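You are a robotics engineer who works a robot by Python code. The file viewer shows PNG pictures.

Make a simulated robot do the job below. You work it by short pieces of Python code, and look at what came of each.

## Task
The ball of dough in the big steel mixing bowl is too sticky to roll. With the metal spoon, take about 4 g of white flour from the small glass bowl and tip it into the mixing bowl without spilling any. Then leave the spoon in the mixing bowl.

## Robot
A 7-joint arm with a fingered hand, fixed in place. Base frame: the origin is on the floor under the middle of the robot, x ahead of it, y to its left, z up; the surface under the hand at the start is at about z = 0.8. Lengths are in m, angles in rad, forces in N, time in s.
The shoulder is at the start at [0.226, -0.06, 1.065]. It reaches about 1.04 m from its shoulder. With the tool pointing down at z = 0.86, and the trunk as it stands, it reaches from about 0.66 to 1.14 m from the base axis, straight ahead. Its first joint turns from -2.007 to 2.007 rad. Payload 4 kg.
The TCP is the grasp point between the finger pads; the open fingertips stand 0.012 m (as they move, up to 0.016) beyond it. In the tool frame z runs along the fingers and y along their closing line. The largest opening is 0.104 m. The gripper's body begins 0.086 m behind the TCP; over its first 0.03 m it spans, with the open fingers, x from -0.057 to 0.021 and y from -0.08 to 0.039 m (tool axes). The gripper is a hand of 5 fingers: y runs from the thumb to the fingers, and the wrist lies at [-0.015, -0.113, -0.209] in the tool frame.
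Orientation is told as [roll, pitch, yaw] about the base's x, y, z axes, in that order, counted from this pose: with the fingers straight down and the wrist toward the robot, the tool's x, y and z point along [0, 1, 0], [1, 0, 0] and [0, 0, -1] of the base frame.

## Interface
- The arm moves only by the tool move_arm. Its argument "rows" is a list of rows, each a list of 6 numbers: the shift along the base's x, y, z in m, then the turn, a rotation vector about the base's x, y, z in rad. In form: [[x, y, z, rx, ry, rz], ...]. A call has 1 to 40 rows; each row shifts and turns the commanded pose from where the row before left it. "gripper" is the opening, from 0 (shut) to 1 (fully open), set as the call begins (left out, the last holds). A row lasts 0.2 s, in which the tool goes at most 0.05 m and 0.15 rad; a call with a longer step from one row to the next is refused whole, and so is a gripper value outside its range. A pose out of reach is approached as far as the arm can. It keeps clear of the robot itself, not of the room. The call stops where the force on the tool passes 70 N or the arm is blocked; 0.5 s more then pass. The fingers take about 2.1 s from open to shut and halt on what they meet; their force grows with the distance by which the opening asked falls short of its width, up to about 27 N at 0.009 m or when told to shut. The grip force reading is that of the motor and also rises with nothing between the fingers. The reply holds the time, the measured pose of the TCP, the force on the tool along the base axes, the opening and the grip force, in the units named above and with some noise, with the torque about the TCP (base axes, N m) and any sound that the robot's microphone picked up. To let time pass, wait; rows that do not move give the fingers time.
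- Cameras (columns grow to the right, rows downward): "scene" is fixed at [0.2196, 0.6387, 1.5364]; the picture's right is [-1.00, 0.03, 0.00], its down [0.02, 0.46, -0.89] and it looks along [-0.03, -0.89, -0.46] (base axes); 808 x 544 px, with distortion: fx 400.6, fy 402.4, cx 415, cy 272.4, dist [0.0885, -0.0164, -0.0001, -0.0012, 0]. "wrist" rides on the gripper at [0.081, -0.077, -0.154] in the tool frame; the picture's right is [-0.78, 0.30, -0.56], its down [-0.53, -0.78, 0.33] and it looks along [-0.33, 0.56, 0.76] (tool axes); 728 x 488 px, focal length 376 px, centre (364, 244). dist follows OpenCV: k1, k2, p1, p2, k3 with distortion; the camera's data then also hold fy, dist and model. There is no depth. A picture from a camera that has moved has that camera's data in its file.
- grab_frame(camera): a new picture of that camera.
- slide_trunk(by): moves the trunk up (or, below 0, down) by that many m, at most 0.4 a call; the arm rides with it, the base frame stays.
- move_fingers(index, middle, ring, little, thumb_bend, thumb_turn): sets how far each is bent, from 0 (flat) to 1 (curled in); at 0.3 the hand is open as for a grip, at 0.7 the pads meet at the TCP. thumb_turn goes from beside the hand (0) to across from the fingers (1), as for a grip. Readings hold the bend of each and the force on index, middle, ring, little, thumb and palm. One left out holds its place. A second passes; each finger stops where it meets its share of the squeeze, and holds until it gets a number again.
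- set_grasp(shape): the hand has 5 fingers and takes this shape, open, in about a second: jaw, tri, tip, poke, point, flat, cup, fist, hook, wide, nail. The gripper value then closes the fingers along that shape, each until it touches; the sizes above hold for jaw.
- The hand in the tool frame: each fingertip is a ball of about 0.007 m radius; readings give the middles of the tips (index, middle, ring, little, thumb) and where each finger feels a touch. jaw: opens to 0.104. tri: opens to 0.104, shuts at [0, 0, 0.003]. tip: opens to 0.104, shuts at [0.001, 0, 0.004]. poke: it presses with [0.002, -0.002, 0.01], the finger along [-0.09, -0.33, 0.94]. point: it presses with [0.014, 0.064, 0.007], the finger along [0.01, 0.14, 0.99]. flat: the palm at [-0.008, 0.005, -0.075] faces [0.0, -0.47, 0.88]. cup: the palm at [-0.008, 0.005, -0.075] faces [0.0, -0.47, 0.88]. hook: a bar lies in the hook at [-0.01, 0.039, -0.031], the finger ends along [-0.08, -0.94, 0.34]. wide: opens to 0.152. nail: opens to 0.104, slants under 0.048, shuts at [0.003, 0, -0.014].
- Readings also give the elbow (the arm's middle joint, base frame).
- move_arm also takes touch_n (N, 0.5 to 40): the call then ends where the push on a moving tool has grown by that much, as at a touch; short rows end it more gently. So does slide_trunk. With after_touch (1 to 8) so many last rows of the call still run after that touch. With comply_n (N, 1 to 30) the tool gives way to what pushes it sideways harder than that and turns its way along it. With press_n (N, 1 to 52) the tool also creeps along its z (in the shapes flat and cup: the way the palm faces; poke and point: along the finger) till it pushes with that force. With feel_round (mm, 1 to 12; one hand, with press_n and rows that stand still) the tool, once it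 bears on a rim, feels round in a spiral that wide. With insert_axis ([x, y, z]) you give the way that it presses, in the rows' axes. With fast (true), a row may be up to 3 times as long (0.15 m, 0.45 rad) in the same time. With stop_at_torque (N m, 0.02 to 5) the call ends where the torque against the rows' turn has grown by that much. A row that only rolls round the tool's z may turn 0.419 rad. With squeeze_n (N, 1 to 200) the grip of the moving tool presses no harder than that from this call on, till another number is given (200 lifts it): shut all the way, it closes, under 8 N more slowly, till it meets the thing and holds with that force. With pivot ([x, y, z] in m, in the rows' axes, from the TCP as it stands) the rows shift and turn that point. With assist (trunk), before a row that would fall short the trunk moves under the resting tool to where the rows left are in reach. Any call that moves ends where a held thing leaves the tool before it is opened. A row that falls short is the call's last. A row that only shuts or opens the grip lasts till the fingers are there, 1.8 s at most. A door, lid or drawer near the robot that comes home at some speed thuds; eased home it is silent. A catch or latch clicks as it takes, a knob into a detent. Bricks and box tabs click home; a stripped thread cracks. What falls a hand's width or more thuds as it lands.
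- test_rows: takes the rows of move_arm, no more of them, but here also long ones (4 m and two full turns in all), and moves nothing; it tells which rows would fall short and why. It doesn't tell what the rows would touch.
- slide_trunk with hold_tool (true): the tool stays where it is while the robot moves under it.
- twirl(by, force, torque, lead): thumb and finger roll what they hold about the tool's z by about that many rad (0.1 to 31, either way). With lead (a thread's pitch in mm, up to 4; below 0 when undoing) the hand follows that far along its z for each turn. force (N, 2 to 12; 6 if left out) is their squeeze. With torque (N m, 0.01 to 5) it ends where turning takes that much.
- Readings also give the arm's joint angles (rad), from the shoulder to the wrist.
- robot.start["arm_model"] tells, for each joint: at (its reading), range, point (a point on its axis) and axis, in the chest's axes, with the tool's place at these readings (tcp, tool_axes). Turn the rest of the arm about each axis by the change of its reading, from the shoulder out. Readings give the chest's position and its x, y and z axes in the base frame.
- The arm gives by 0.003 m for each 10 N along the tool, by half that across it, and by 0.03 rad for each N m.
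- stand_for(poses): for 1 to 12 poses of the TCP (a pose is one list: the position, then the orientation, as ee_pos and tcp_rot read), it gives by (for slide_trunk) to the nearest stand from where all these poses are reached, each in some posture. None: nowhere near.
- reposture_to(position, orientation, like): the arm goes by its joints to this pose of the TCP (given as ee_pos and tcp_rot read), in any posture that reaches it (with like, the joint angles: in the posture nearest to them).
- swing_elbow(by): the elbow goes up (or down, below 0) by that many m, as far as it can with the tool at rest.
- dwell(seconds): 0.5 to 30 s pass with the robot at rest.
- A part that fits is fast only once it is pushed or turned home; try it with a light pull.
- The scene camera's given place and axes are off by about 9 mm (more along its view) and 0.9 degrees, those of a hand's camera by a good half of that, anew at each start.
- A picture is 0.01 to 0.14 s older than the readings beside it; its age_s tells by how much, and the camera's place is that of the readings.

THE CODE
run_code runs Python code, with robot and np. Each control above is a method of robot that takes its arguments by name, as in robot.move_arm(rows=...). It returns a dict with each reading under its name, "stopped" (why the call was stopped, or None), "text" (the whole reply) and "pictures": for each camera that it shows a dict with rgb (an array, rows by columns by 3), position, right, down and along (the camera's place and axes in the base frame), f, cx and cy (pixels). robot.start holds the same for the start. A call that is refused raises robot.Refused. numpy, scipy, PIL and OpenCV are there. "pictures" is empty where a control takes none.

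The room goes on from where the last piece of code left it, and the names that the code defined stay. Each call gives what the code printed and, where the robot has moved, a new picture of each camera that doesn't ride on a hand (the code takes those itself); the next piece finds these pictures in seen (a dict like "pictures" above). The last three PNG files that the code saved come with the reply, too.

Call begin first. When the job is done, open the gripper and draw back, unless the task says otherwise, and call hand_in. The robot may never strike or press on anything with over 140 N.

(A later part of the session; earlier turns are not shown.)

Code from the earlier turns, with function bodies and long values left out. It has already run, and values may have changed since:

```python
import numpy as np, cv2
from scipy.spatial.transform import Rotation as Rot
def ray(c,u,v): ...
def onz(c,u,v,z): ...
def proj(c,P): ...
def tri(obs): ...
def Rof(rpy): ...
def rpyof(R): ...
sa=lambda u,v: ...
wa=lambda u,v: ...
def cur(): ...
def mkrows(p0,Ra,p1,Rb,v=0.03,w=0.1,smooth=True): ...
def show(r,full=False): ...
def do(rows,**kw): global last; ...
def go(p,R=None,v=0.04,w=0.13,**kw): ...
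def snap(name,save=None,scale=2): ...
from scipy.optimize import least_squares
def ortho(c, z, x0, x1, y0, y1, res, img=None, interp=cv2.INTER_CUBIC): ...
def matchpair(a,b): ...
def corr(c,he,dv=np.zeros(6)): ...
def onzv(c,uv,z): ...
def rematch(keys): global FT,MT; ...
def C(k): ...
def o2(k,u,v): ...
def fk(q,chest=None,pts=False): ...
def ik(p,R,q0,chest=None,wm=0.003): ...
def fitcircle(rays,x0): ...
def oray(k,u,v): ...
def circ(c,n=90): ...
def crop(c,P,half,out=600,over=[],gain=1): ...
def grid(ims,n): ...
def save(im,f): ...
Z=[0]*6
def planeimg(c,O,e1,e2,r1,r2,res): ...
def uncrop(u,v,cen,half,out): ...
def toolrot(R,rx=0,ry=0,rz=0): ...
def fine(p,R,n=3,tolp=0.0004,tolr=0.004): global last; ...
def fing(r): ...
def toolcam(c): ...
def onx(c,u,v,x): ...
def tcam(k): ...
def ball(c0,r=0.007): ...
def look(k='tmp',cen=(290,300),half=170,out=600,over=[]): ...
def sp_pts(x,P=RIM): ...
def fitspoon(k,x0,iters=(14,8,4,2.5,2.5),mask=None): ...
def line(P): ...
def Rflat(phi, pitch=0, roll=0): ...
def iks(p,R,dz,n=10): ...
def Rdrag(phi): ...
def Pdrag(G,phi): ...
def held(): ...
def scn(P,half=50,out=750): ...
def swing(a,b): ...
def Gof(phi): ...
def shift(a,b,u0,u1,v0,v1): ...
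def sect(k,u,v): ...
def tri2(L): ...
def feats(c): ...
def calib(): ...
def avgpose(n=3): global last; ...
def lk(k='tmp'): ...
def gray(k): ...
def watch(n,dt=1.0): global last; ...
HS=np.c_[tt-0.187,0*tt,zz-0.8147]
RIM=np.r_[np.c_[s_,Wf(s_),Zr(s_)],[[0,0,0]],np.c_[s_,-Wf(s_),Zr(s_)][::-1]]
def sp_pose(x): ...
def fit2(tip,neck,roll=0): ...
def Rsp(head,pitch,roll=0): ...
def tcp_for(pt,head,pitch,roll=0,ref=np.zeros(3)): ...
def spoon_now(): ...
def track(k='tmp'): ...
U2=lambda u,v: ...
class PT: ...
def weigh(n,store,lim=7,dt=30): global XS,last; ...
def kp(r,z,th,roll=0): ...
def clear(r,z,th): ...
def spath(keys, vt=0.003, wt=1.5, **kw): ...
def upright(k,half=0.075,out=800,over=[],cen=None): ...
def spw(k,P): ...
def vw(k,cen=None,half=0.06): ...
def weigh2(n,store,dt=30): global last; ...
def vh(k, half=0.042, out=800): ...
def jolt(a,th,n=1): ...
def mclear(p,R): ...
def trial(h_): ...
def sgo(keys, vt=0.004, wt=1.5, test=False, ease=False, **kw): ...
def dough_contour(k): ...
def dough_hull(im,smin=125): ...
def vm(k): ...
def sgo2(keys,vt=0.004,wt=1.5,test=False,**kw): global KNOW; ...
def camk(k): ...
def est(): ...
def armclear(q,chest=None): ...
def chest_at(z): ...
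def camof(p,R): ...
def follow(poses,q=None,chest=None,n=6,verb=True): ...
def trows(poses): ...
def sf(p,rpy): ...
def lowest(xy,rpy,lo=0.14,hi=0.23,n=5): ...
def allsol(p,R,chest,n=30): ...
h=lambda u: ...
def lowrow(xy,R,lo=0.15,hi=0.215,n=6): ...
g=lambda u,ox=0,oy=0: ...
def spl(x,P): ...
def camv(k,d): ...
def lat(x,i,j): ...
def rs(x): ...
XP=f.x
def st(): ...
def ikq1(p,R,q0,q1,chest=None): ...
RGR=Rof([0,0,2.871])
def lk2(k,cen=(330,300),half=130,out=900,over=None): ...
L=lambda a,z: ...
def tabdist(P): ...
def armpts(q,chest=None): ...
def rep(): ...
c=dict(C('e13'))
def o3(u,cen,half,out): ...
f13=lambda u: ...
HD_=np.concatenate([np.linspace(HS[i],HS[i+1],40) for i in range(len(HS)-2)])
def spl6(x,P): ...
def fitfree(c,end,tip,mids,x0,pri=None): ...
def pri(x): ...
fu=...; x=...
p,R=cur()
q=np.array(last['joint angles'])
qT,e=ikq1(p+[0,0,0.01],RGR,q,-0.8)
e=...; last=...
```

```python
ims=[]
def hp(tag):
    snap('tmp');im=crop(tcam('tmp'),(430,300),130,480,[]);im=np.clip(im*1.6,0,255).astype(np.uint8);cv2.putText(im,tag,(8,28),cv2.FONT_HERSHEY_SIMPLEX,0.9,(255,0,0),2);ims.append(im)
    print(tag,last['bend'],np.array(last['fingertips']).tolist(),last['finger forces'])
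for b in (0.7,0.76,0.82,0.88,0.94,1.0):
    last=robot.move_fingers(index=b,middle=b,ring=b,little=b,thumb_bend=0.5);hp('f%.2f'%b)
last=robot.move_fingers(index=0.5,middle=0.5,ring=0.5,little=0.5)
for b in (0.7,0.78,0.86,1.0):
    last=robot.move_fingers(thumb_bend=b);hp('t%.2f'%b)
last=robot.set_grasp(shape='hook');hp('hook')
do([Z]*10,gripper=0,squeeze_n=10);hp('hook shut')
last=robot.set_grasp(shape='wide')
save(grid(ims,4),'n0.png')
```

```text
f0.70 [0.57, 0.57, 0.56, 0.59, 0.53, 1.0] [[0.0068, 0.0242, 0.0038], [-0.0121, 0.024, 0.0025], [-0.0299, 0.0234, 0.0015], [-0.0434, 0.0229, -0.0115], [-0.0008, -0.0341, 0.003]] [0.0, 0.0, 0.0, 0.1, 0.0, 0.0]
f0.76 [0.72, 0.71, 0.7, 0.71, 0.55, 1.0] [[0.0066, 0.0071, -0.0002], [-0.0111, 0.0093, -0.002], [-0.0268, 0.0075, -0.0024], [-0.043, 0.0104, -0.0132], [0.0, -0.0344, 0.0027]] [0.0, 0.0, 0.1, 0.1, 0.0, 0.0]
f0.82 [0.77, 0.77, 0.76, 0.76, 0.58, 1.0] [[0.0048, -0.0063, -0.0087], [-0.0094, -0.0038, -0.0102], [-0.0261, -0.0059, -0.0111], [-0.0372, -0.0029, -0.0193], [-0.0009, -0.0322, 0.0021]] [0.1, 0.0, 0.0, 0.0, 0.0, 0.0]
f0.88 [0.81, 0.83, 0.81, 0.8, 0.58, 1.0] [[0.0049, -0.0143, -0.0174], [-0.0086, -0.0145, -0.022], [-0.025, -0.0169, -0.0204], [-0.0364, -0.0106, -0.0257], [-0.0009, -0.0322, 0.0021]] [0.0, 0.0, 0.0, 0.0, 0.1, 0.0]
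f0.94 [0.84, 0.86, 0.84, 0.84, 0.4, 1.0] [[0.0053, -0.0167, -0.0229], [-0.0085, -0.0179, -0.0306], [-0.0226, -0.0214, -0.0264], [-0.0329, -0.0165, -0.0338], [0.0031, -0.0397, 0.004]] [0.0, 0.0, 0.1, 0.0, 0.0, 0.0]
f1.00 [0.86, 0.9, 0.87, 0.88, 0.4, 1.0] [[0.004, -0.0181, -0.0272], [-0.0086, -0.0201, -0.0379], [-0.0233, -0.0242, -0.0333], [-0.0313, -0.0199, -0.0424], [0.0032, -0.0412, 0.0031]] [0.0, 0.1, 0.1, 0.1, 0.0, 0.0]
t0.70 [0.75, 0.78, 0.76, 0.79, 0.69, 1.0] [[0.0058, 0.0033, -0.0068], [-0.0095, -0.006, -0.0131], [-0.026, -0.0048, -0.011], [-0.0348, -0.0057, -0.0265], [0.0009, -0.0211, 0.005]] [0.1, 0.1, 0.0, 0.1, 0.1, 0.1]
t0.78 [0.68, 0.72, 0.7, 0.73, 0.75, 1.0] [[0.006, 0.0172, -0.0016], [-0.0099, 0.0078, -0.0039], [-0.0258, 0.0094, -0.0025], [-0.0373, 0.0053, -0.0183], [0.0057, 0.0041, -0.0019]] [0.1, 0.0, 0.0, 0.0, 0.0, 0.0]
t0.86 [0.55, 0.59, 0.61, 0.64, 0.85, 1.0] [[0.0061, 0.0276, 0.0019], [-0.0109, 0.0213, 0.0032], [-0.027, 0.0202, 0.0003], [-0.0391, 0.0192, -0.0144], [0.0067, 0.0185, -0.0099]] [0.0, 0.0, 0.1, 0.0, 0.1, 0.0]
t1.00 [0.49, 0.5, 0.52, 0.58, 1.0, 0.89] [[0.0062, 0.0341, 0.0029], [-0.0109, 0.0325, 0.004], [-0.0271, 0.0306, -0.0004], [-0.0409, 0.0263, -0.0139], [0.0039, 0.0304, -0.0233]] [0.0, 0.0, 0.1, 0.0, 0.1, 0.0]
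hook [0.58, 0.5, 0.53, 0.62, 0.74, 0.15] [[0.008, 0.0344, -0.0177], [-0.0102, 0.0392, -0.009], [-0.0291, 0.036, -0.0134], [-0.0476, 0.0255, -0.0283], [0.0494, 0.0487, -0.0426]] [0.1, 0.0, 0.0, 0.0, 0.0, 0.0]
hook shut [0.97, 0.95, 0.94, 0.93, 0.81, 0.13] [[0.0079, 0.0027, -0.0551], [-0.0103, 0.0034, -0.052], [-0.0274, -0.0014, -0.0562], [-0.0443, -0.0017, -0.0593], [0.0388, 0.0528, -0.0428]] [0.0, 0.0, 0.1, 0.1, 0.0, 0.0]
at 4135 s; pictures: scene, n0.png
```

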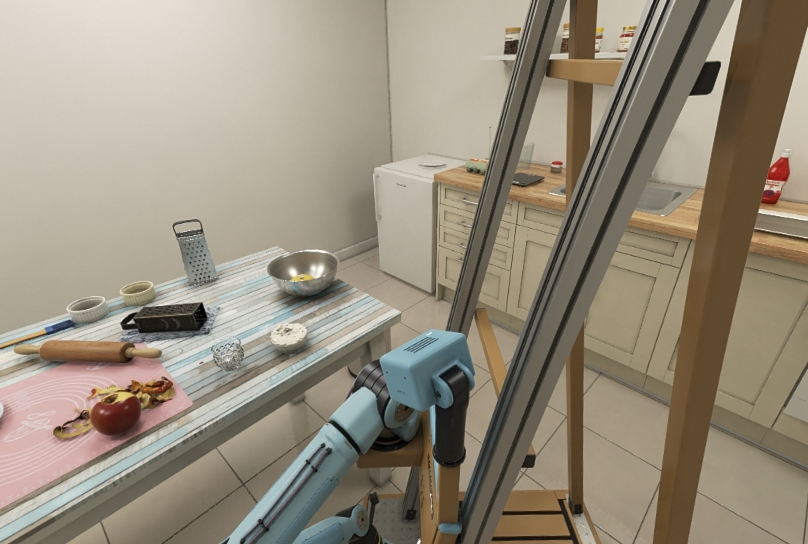

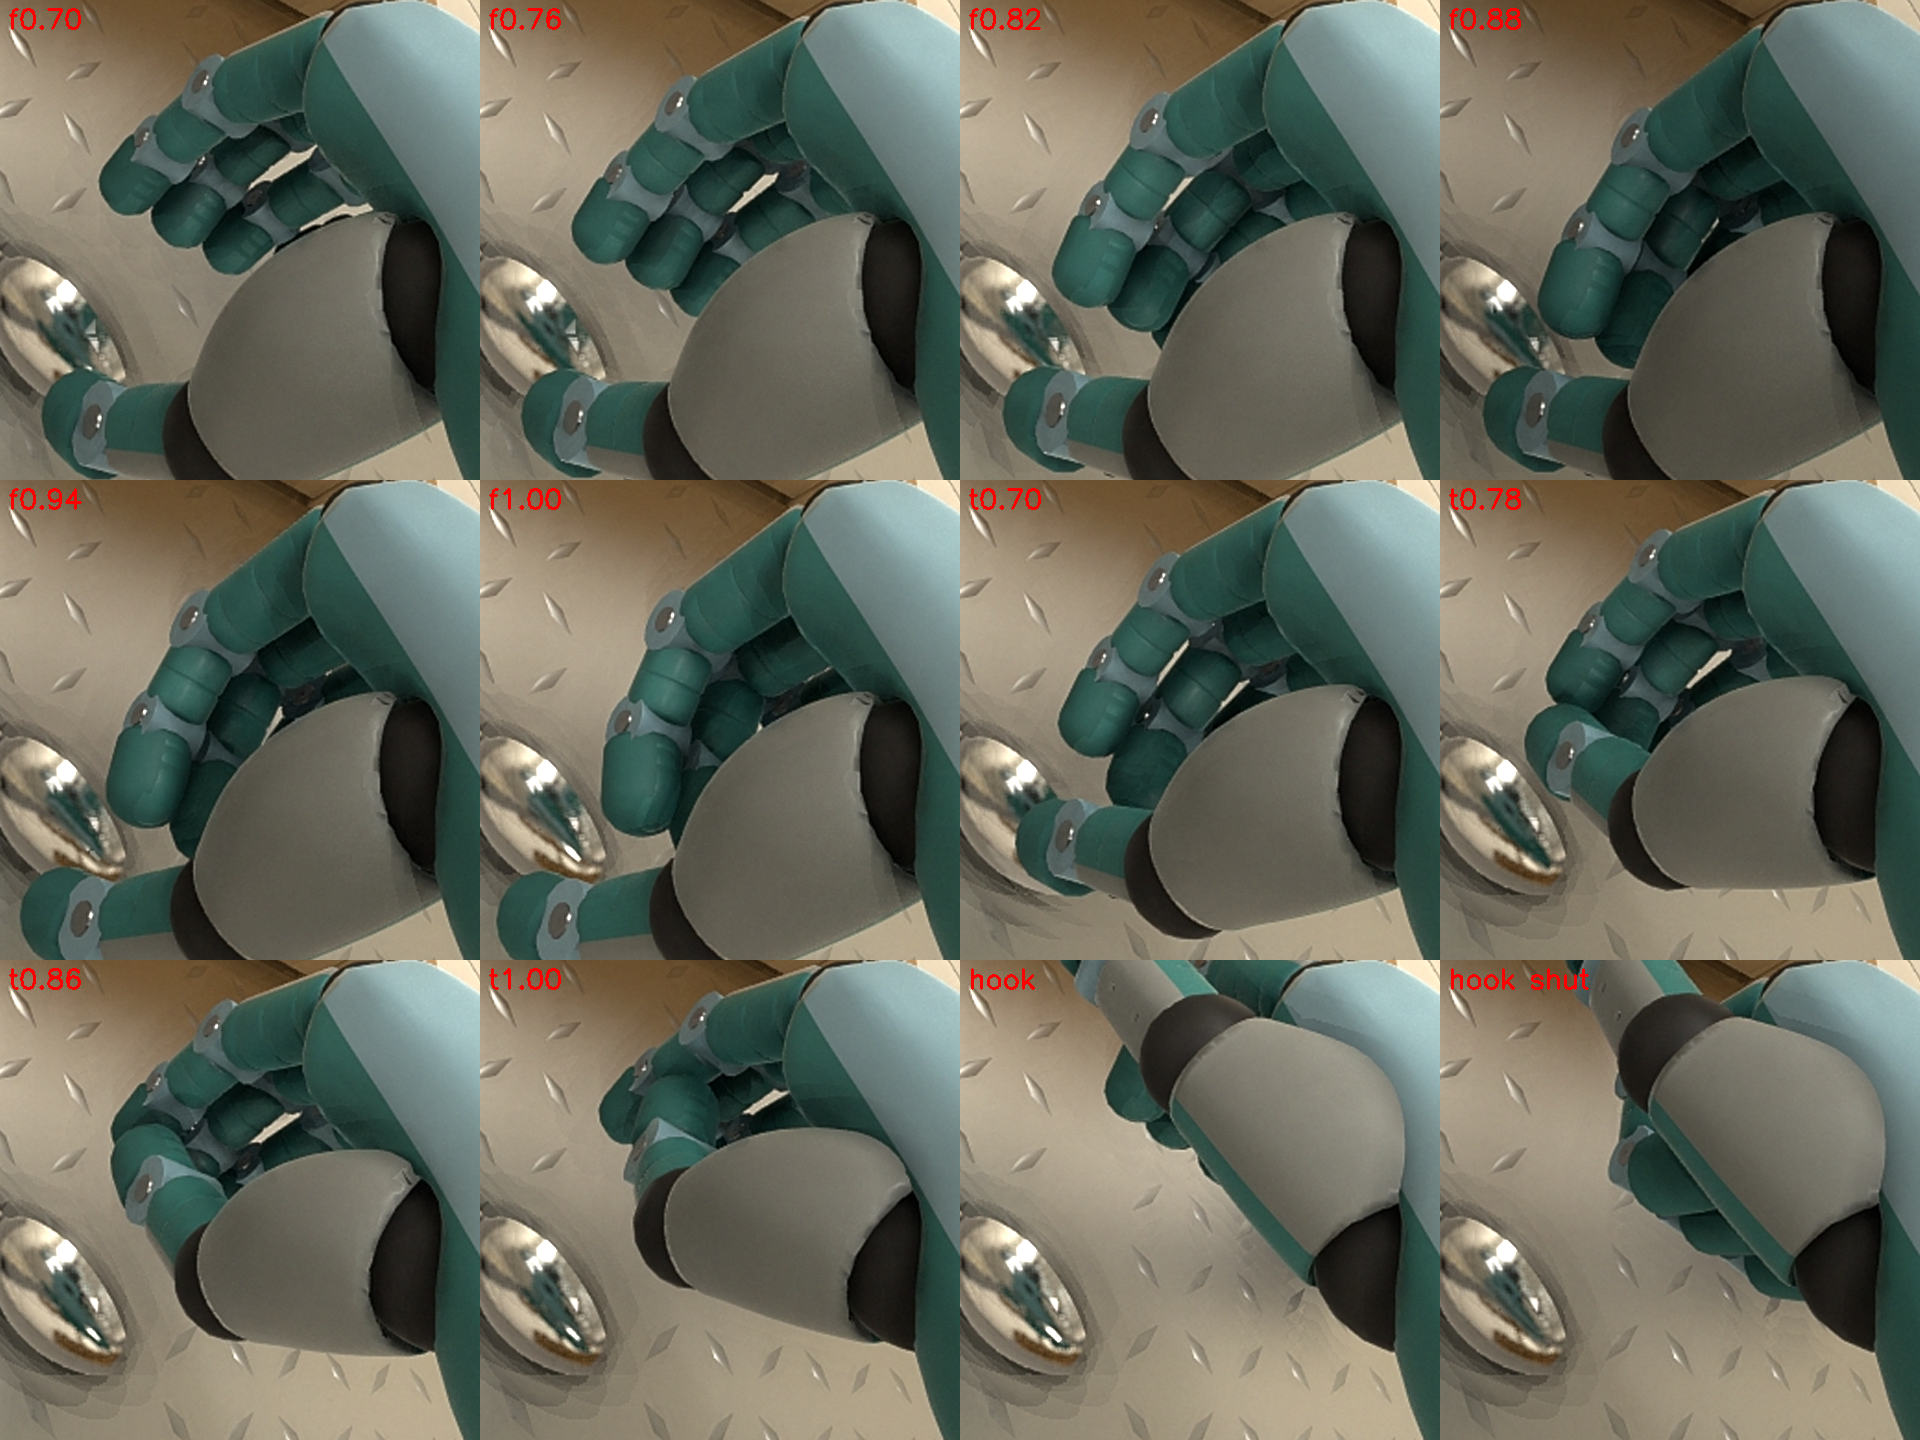

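```python
do([Z]*6,gripper=1,squeeze_n=10);snap('e15');c=dict(C('e15'));c['rgb']=np.clip(c['rgb']*1.5,0,255).astype(np.uint8)
def fitlie(obs,x0):
    def rs(x): return np.concatenate([proj(c_,spl(np.r_[x[:2],XP0[2],x[2],XP0[4]],HS[[j]]))[0]-u for c_,u,j in obs])
    f=least_squares(rs,x0);return np.r_[f.x[:2],XP0[2],f.x[2],XP0[4]],f.fun
XP0=XP.copy()
XP,fu=fitlie([(C('e14'),h((255,283)),0),(C('e14'),h((616,620)),-2)],[0.28,0.03,60]);print(XP.round(4),fu.round(1))
save(crop(c,(280,290),190,1200,[spl(XP,HS),spl(XP,RIM)]),'n0.png')
def sppt(s_): return np.array([np.interp(s_,HS[:,0],spl(XP,HS)[:,i]) for i in range(3)])
print(sppt(-0.080))
```

```text
[ 0.2853  0.0326  0.1842 57.8613  2.9797] [ 1.3  2.7 -2.5 -2.1]
[ 0.2427 -0.0352  0.1855]
at 4136 s; pictures: scene, n0.png
```

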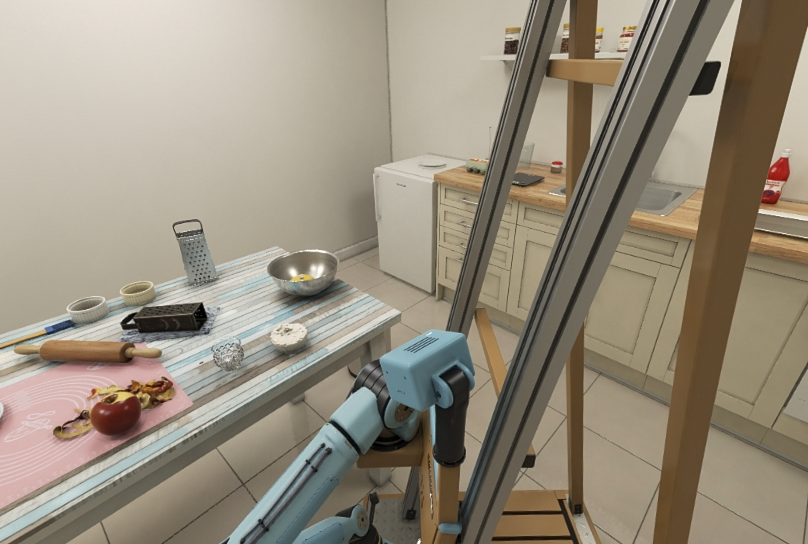

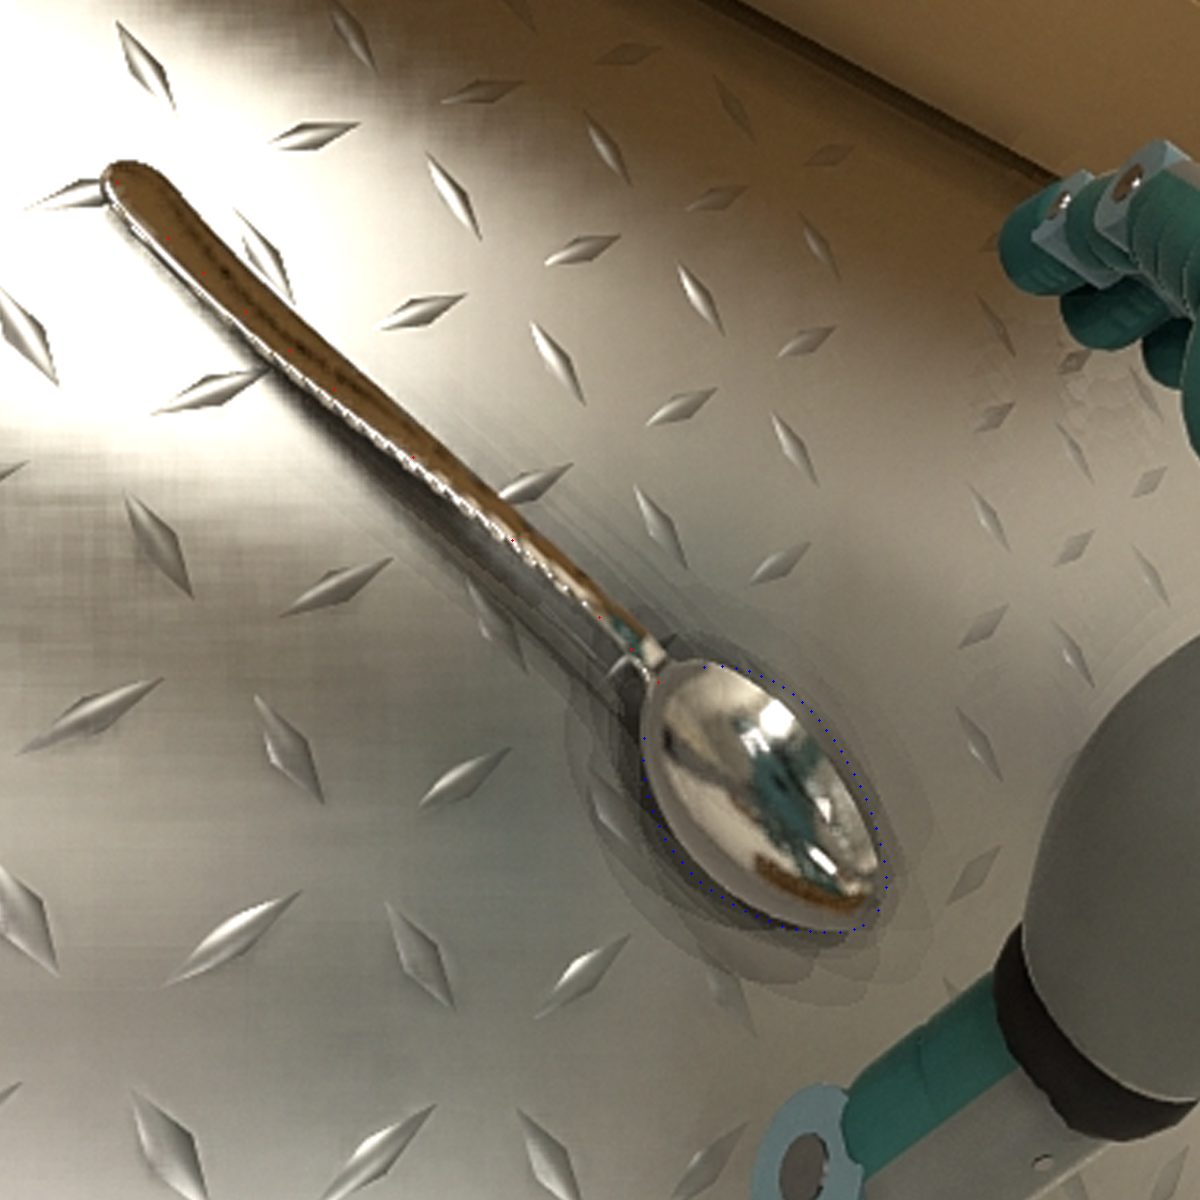

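```python
YW=np.radians(XP[3]+90);RGR=Rof([0,0,YW]);PG=np.r_[sppt(-0.080)[:2],0.1822]
p,R=cur();q=np.array(last['joint angles'])
ok=False
for dz in (0.012,0.025,0.04):
    qT,e=ikq1(PG+[0,0,dz],RGR,q,-0.8)
    try:
        last=robot.reposture_to(position=[float(x) for x in PG+[0,0,dz]],orientation=[0,0,float(YW)],like=[float(x) for x in qT]);show(last);st();ok=True;break
    except robot.Refused as e: print(dz,e)
if ok:
    pa,Ra=avgpose(2);d=PG+[0,0,0.002]-pa;n=1 if d[2]>-0.016 else 2
    do([list(np.r_[d/n,Rot.from_matrix(RGR@Ra.T).as_rotvec()/n])]*n);show(last);st()
    pa,Ra=avgpose(3);print((pa-PG).round(4),np.round(rpyof(Ra),3),YW)
    ims=[];lk2('e16',(330,300),170,1100);save(ims[0],'n0.png')
```

```text
0.012 it found no way there; nothing moved
0.025 it found no way there; nothing moved
0.04 it found no way there; nothing moved
at 4136 s; pictures: scene
```

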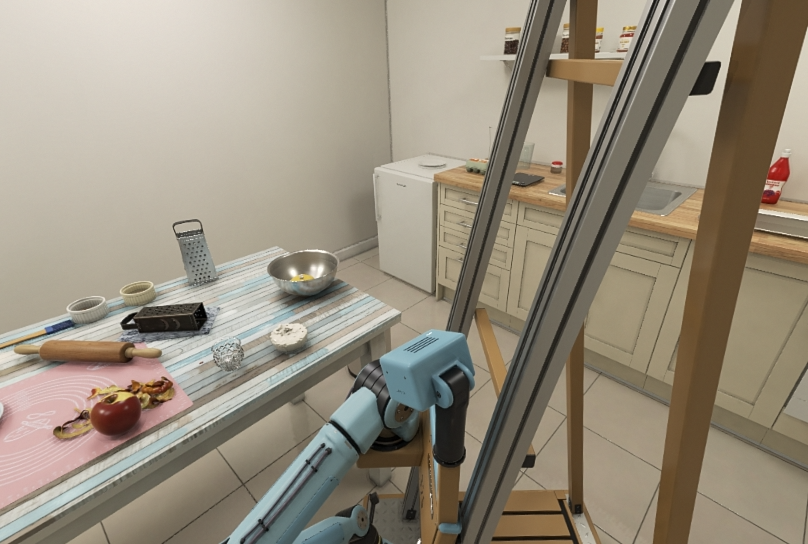

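```python
trows([(PG+[0,0,0.018],RGR),(PG,RGR)])
p,R=cur();d=PG+[0,0,0.018]-p;rv=Rot.from_matrix(RGR@R.T).as_rotvec()
do([list(np.r_[d,rv]/2)]*2);show(last);st()
if armclear(np.array(last['joint angles']))>0.04:
    pa,Ra=avgpose(2);d=PG+[0,0,0.001]-pa
    do([list(np.r_[d,Rot.from_matrix(RGR@Ra.T).as_rotvec()])]);show(last);st()
    pa,Ra=avgpose(3);print((pa-PG).round(4),np.round(rpyof(Ra),3),YW)
ims=[];lk2('e16',(330,300),170,1100);save(ims[0],'n0.png')
```

```text
every row is in reach
t 4137.9 pos [0.2428, -0.036, 0.2006] rot [-0.002, -0.006, 2.582] F [0.4, -0.1, -1.0] T [0.01, 0.01, -0.02] w 0.1512 g 0.1 stop None
   q [-0.251  1.986 -0.117  2.173 -0.902 -0.759 -1.714] elbow [0.6289, 0.0255, 0.639] table 0.028
at 4138 s; pictures: scene, n0.png
```

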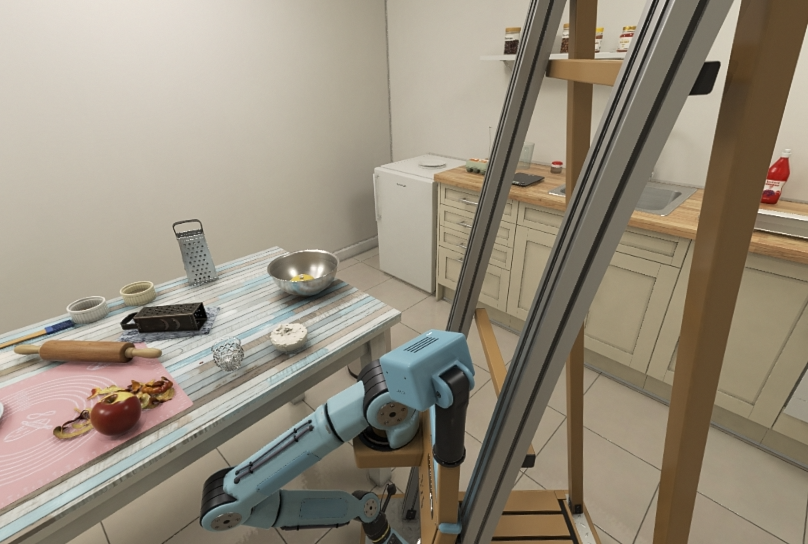

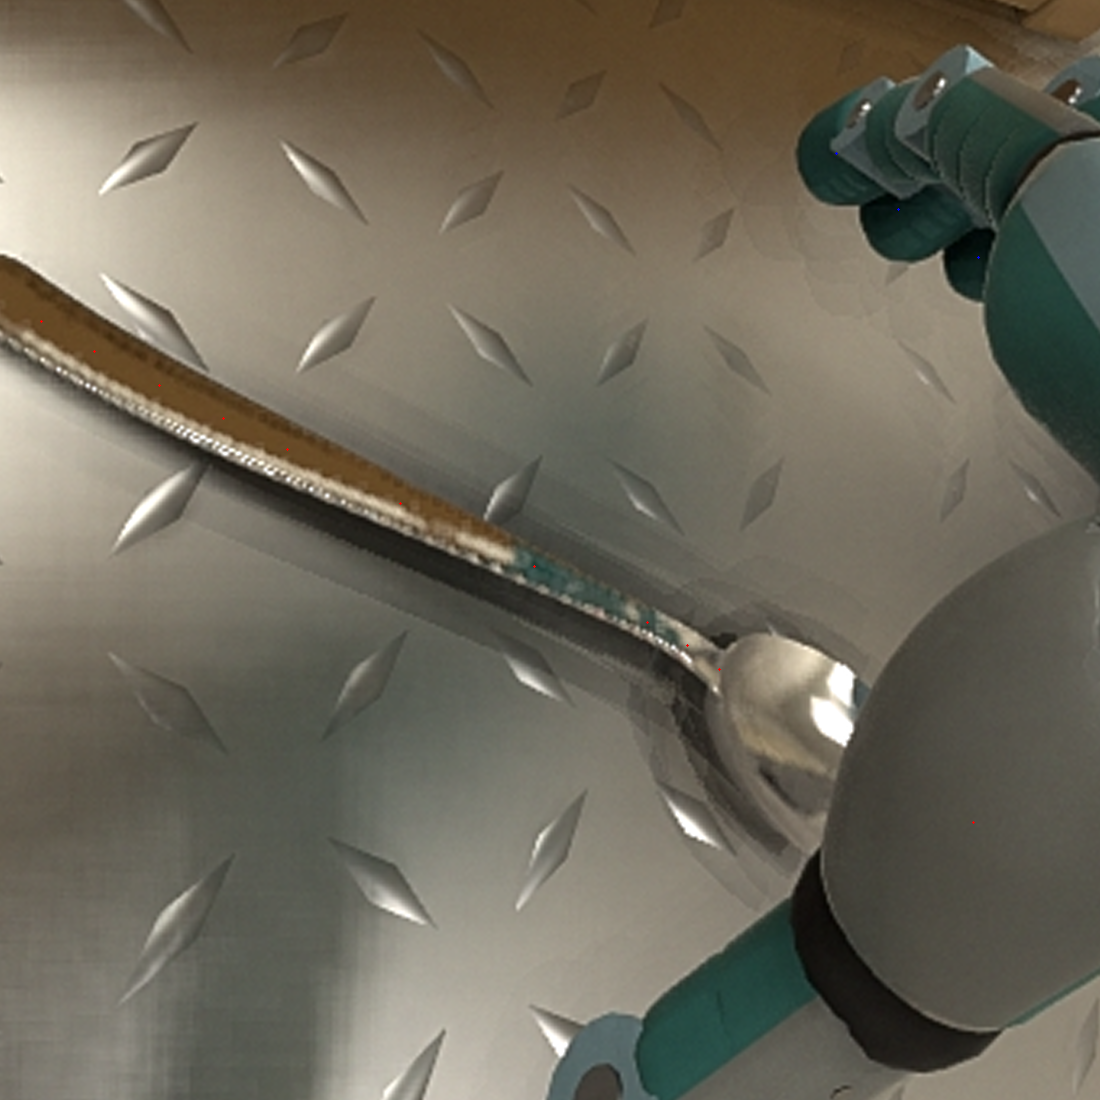

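```python
pa,Ra=avgpose(2);d=PG+[0,0,0.0005]-pa
do([list(np.r_[d,Rot.from_matrix(RGR@Ra.T).as_rotvec()])]);show(last);st()
pa,Ra=avgpose(3);print((pa-PG).round(4),np.round(rpyof(Ra),3),YW)
for g_ in (0.7,0.45):
    do([Z]*6,gripper=g_,squeeze_n=10);rep()
    if last['mean force'][2]>6: break
print(last['bend'])
ims=[];lk2('e17',(350,300),140,1000);save(ims[0],'n0.png')
```

```text
t 4140.3 pos [0.2432, -0.0352, 0.1829] rot [-0.004, 0.001, 2.577] F [-0.3, 0.4, -0.4] T [0.0, -0.02, 0.0] w 0.1512 g 0.0 stop None
   q [-0.134  2.009 -0.089  2.117 -0.876 -0.658 -1.801] elbow [0.6295, -0.0149, 0.6347] table 0.016
[ 0.0006 -0.0001  0.0008] [-0.004  0.002  2.576] 2.580665769899203
4144.1 None [0.2433, -0.0353, 0.183] [-0.07, -0.02, -0.02] w 0.1065 [0.0, 0.0, 0.0, 0.0, 0.0, 0.0] [[0.0057, 0.0592, 0.0021], [-0.0105, 0.06, 0.0031], [-0.0276, 0.0614, -0.0006], [0.0002, -0.0611, 0.0019]] None
4146.6 None [0.2433, -0.0353, 0.183] [0.06, -0.05, 0.01] w 0.0687 [0.0, 0.1, 0.0, 0.1, 0.0, 0.0] [[0.0055, 0.0408, 0.0041], [-0.0109, 0.0412, 0.0044], [-0.0275, 0.0425, 0.0], [0.0, -0.0416, 0.0025]] None
[0.44, 0.44, 0.44, 0.45, 0.43, 0.99]
at 4147 s; pictures: scene, n0.png
```

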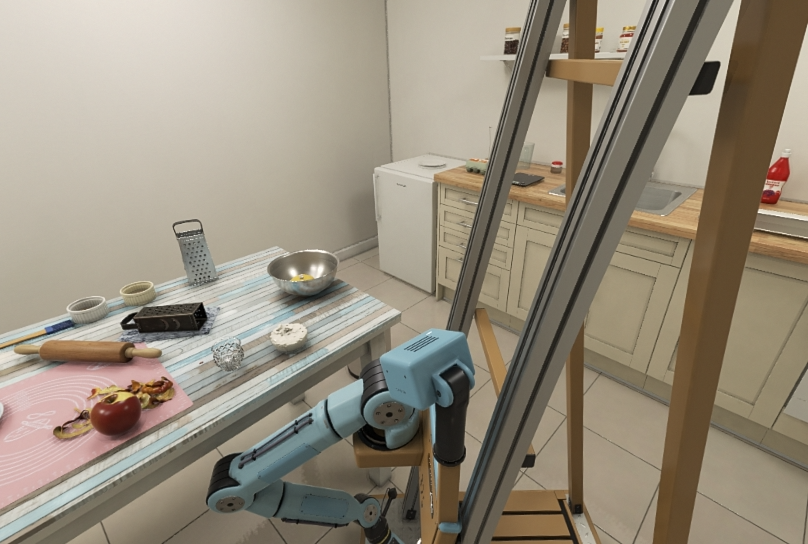

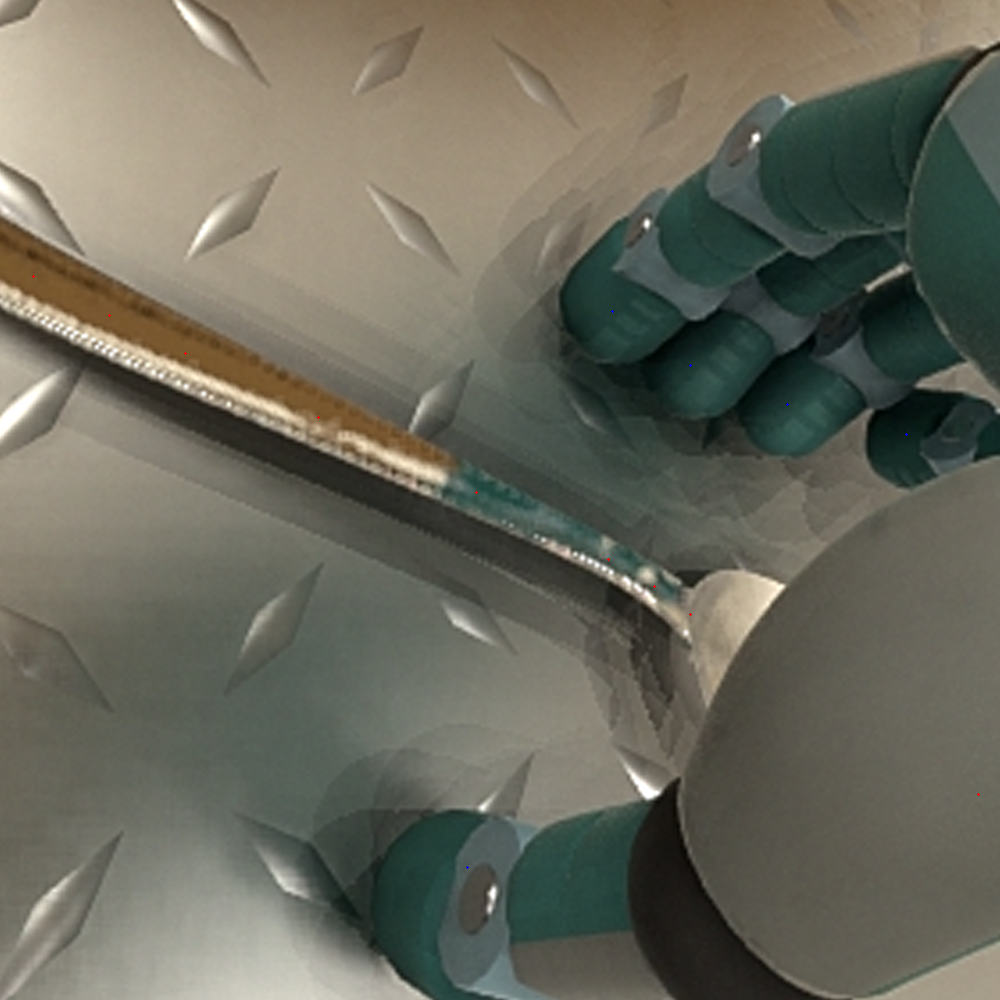

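```python
ims=[]
def mf(n=1,**kw):
    global last
    last=robot.move_fingers(**kw)
    for i in range(n): last=robot.dwell(seconds=1)
    print(last['bend'],end=' ');rep()
mf(index=0.62,middle=0.62,thumb_bend=0.62);lk2('e18',(350,310),150,800,[])
mf(index=0.67,middle=0.67,thumb_bend=0.67);lk2('e19',(350,310),150,800,[])
save(grid(ims,2),'n0.png')
```

```text
[0.62, 0.62, 0.44, 0.44, 0.6, 1.0] 4149.0 None [0.2433, -0.0353, 0.183] [0.09, -0.09, 0.06] w 0.0214 [0.0, 0.0, 0.1, 0.1, 0.1, 0.1] [[0.0054, 0.0181, 0.0036], [-0.0108, 0.0173, 0.0045], [-0.0275, 0.0425, 0.0], [0.0035, -0.0194, 0.0026]] None
[0.67, 0.67, 0.44, 0.44, 0.68, 1.0] 4151.0 None [0.2433, -0.0353, 0.183] [0.37, 0.19, 0.32] w 0.0079 [0.0, 0.0, 0.0, 0.0, 0.1, 0.0] [[0.005, 0.0103, 0.0044], [-0.011, 0.0112, 0.0046], [-0.0275, 0.0425, 0.0], [0.0042, -0.012, 0.0028]] None
at 4151 s; pictures: scene, n0.png
```

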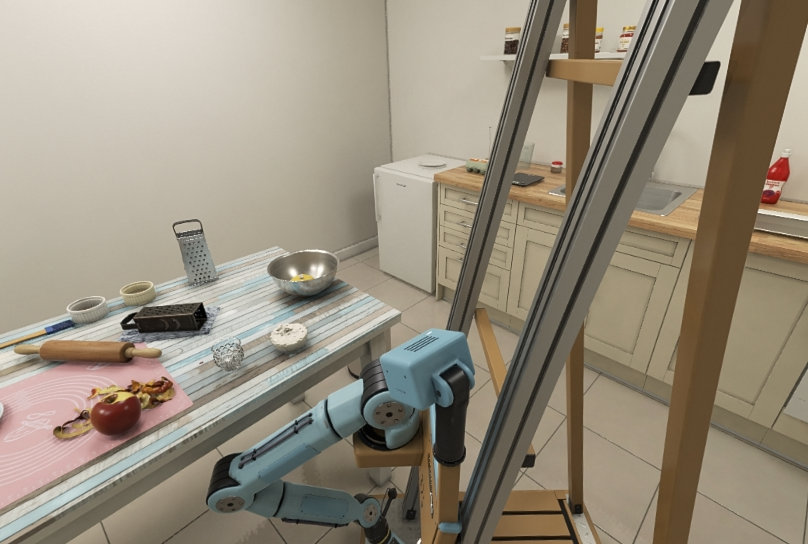

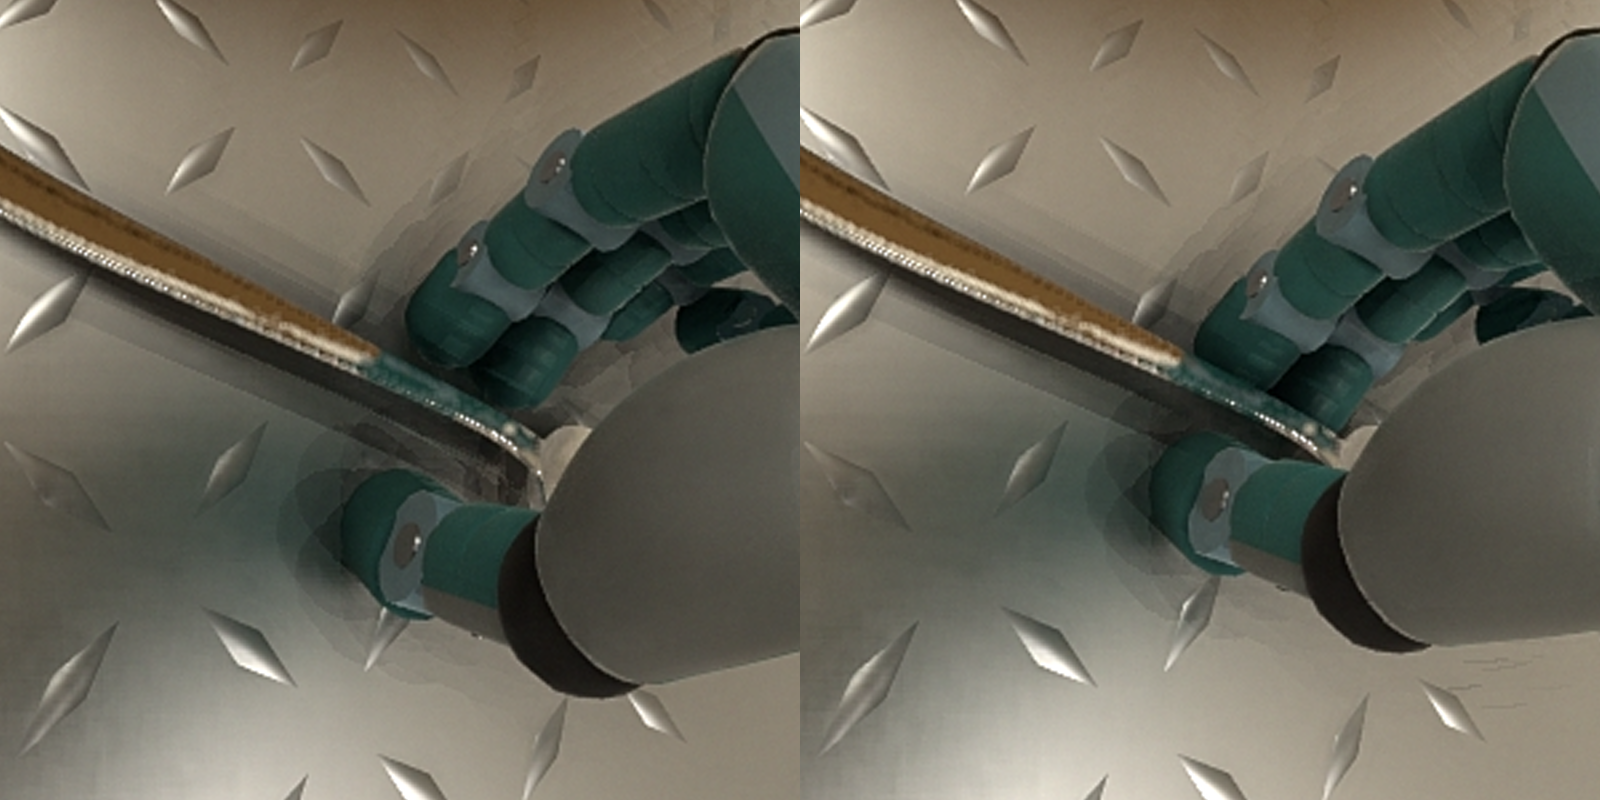

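```python
ims=[]
mf(index=0.70,thumb_bend=0.705,middle=0.675);lk2('e20',(350,310),150,640,[])
mf(index=0.715,thumb_bend=0.715,middle=0.69);lk2('e21',(350,310),150,640,[])
mf(middle=0.72);lk2('e22',(350,310),150,640,[])
save(grid(ims,3),'n0.png')
```

```text
[0.68, 0.67, 0.44, 0.44, 0.71, 1.0] 4153.8 None [0.2433, -0.0353, 0.1829] [-0.15, 0.05, -0.03] w 0.0 [0.5, 0.1, 0.0, 0.1, 0.5, 0.1] [[0.0055, 0.008, 0.0036], [-0.011, 0.0112, 0.0046], [-0.0275, 0.0425, 0.0], [-0.0003, -0.0054, 0.0008]] [[0.0056, 0.0064, -0.0025], None, None, None, [0.0025, -0.0003, -0.0041]]
[0.71, 0.69, 0.44, 0.44, 0.7, 1.0] 4155.8 None [0.2433, -0.0353, 0.1829] [-0.11, 0.03, -0.26] w 0.0 [0.0, 0.0, 0.0, 0.0, 0.1, 0.0] [[0.0058, 0.0062, 0.0031], [-0.0108, 0.0083, 0.0035], [-0.0275, 0.0425, 0.0], [0.0036, -0.0066, 0.0021]] None
[0.71, 0.72, 0.44, 0.44, 0.7, 1.0] 4157.8 None [0.2433, -0.0353, 0.1829] [-0.11, -0.05, -0.29] w 0.0 [0.0, 0.3, 0.0, 0.0, 0.1, 0.1] [[0.0058, 0.0062, 0.0031], [-0.0103, 0.0026, 0.0011], [-0.0275, 0.0425, 0.0], [0.0032, -0.007, 0.0021]] None
at 4158 s; pictures: scene, n0.png
```

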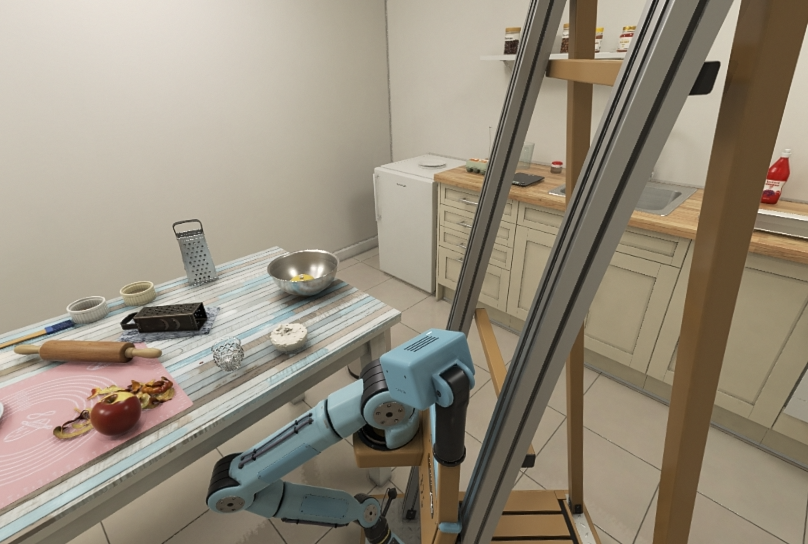

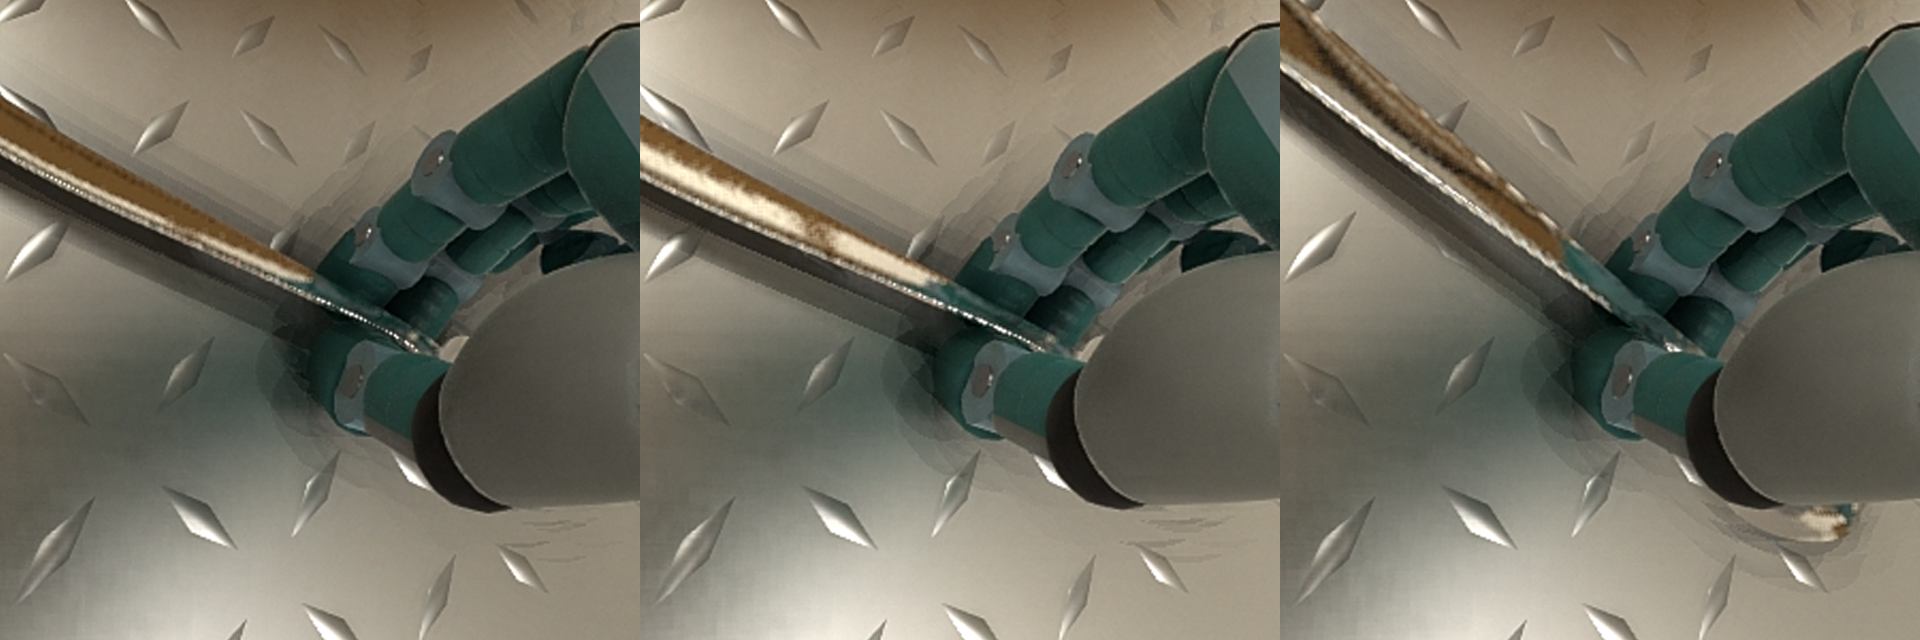

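```python
ims=[]
mf(index=0.74);lk2('e23',(350,300),190,800,[])
mf(index=0.76,middle=0.74);lk2('e24',(350,300),190,800,[])
save(grid(ims,2),'n0.png')
```

```text
[0.72, 0.72, 0.44, 0.44, 0.71, 1.0] 4159.8 None [0.2433, -0.0353, 0.1829] [-0.09, -0.18, -0.4] w 0.0 [0.0, 0.1, 0.0, 0.0, 0.0, 0.0] [[0.006, 0.0025, 0.0012], [-0.0103, 0.0026, 0.0011], [-0.0275, 0.0425, 0.0], [0.0032, -0.008, 0.0031]] None
[0.72, 0.75, 0.44, 0.44, 0.7, 1.0] 4162.4 None [0.2433, -0.0353, 0.1829] [-0.06, -0.07, -0.66] w 0.0 [0.0, 0.4, 0.0, 0.0, 0.0, 0.0] [[0.006, 0.0025, 0.0012], [-0.0107, -0.0018, -0.0046], [-0.0275, 0.0425, 0.0], [0.0028, -0.0094, 0.0034]] [None, [-0.0092, -0.0054, -0.0099], None, None, None]
at 4163 s; pictures: scene, n0.png
```

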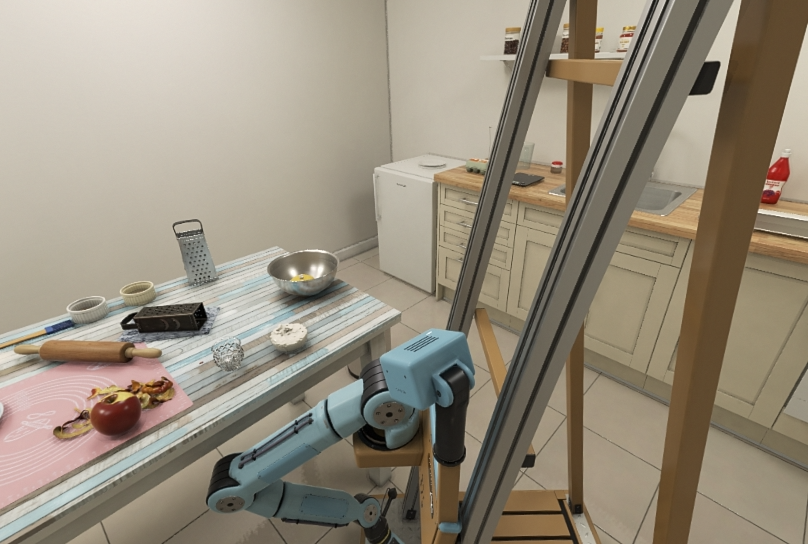

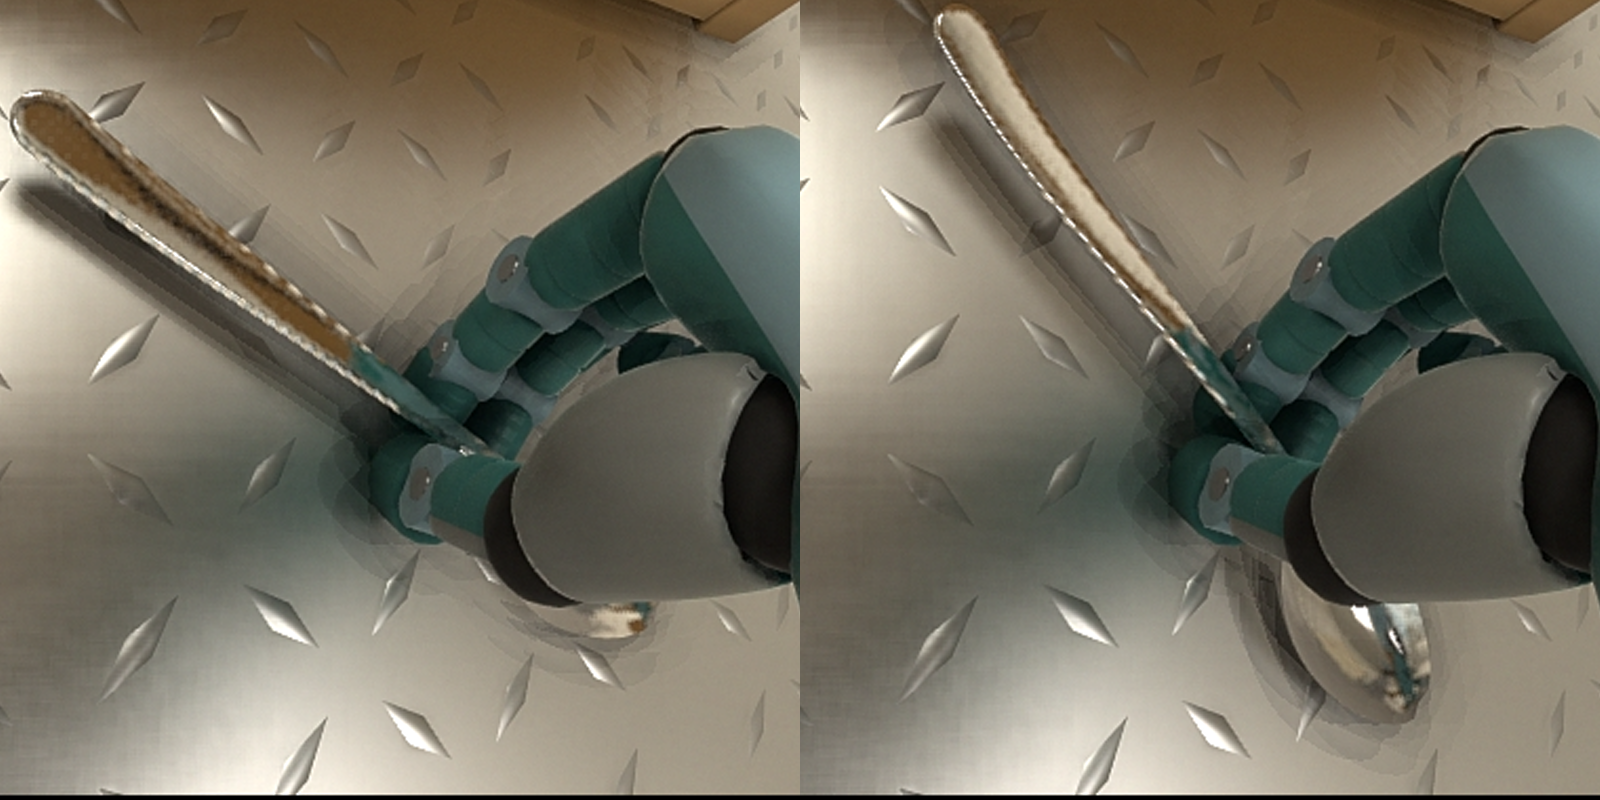

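```python
ims=[]
mf(index=0.71,middle=0.705,thumb_bend=0.71);lk2('e25',(350,300),190,800,[])
for i in range(2):
    last=robot.slide_trunk(by=-0.03,hold_tool=True);show(last);st();print(last['chest position'])
    if last['stopped'] or armclear(np.array(last['joint angles']))<0.012: break
lk2('e26',(350,300),190,800,[])
save(grid(ims,2),'n0.png')
```

```text
[0.7, 0.7, 0.44, 0.44, 0.71, 1.0] 4165.0 None [0.2433, -0.0353, 0.1829] [-0.07, 0.15, -0.4] w 0.0 [0.0, 0.0, 0.0, 0.1, 0.1, 0.1] [[0.0059, 0.0054, 0.0037], [-0.0105, 0.0075, 0.0045], [-0.0275, 0.0425, 0.0], [0.0042, -0.0077, 0.0025]] None
t 4166.2 pos [0.2437, -0.0355, 0.1832] rot [-0.005, 0.002, 2.577] F [0.0, -1.3, -0.1] T [0.0, 0.01, 0.02] w 0.0 g 0.0 stop the arm was blocked (base on something outside, ahead, 0.17 m up); the commanded pose is now the measured one
   q [-0.141  1.988 -0.093  2.168 -0.85  -0.684 -1.834] elbow [0.6383, -0.0115, 0.6294] table 0.02
[0.2703, -0.0005, 0.8314]
at 4166 s; pictures: scene, n0.png
```

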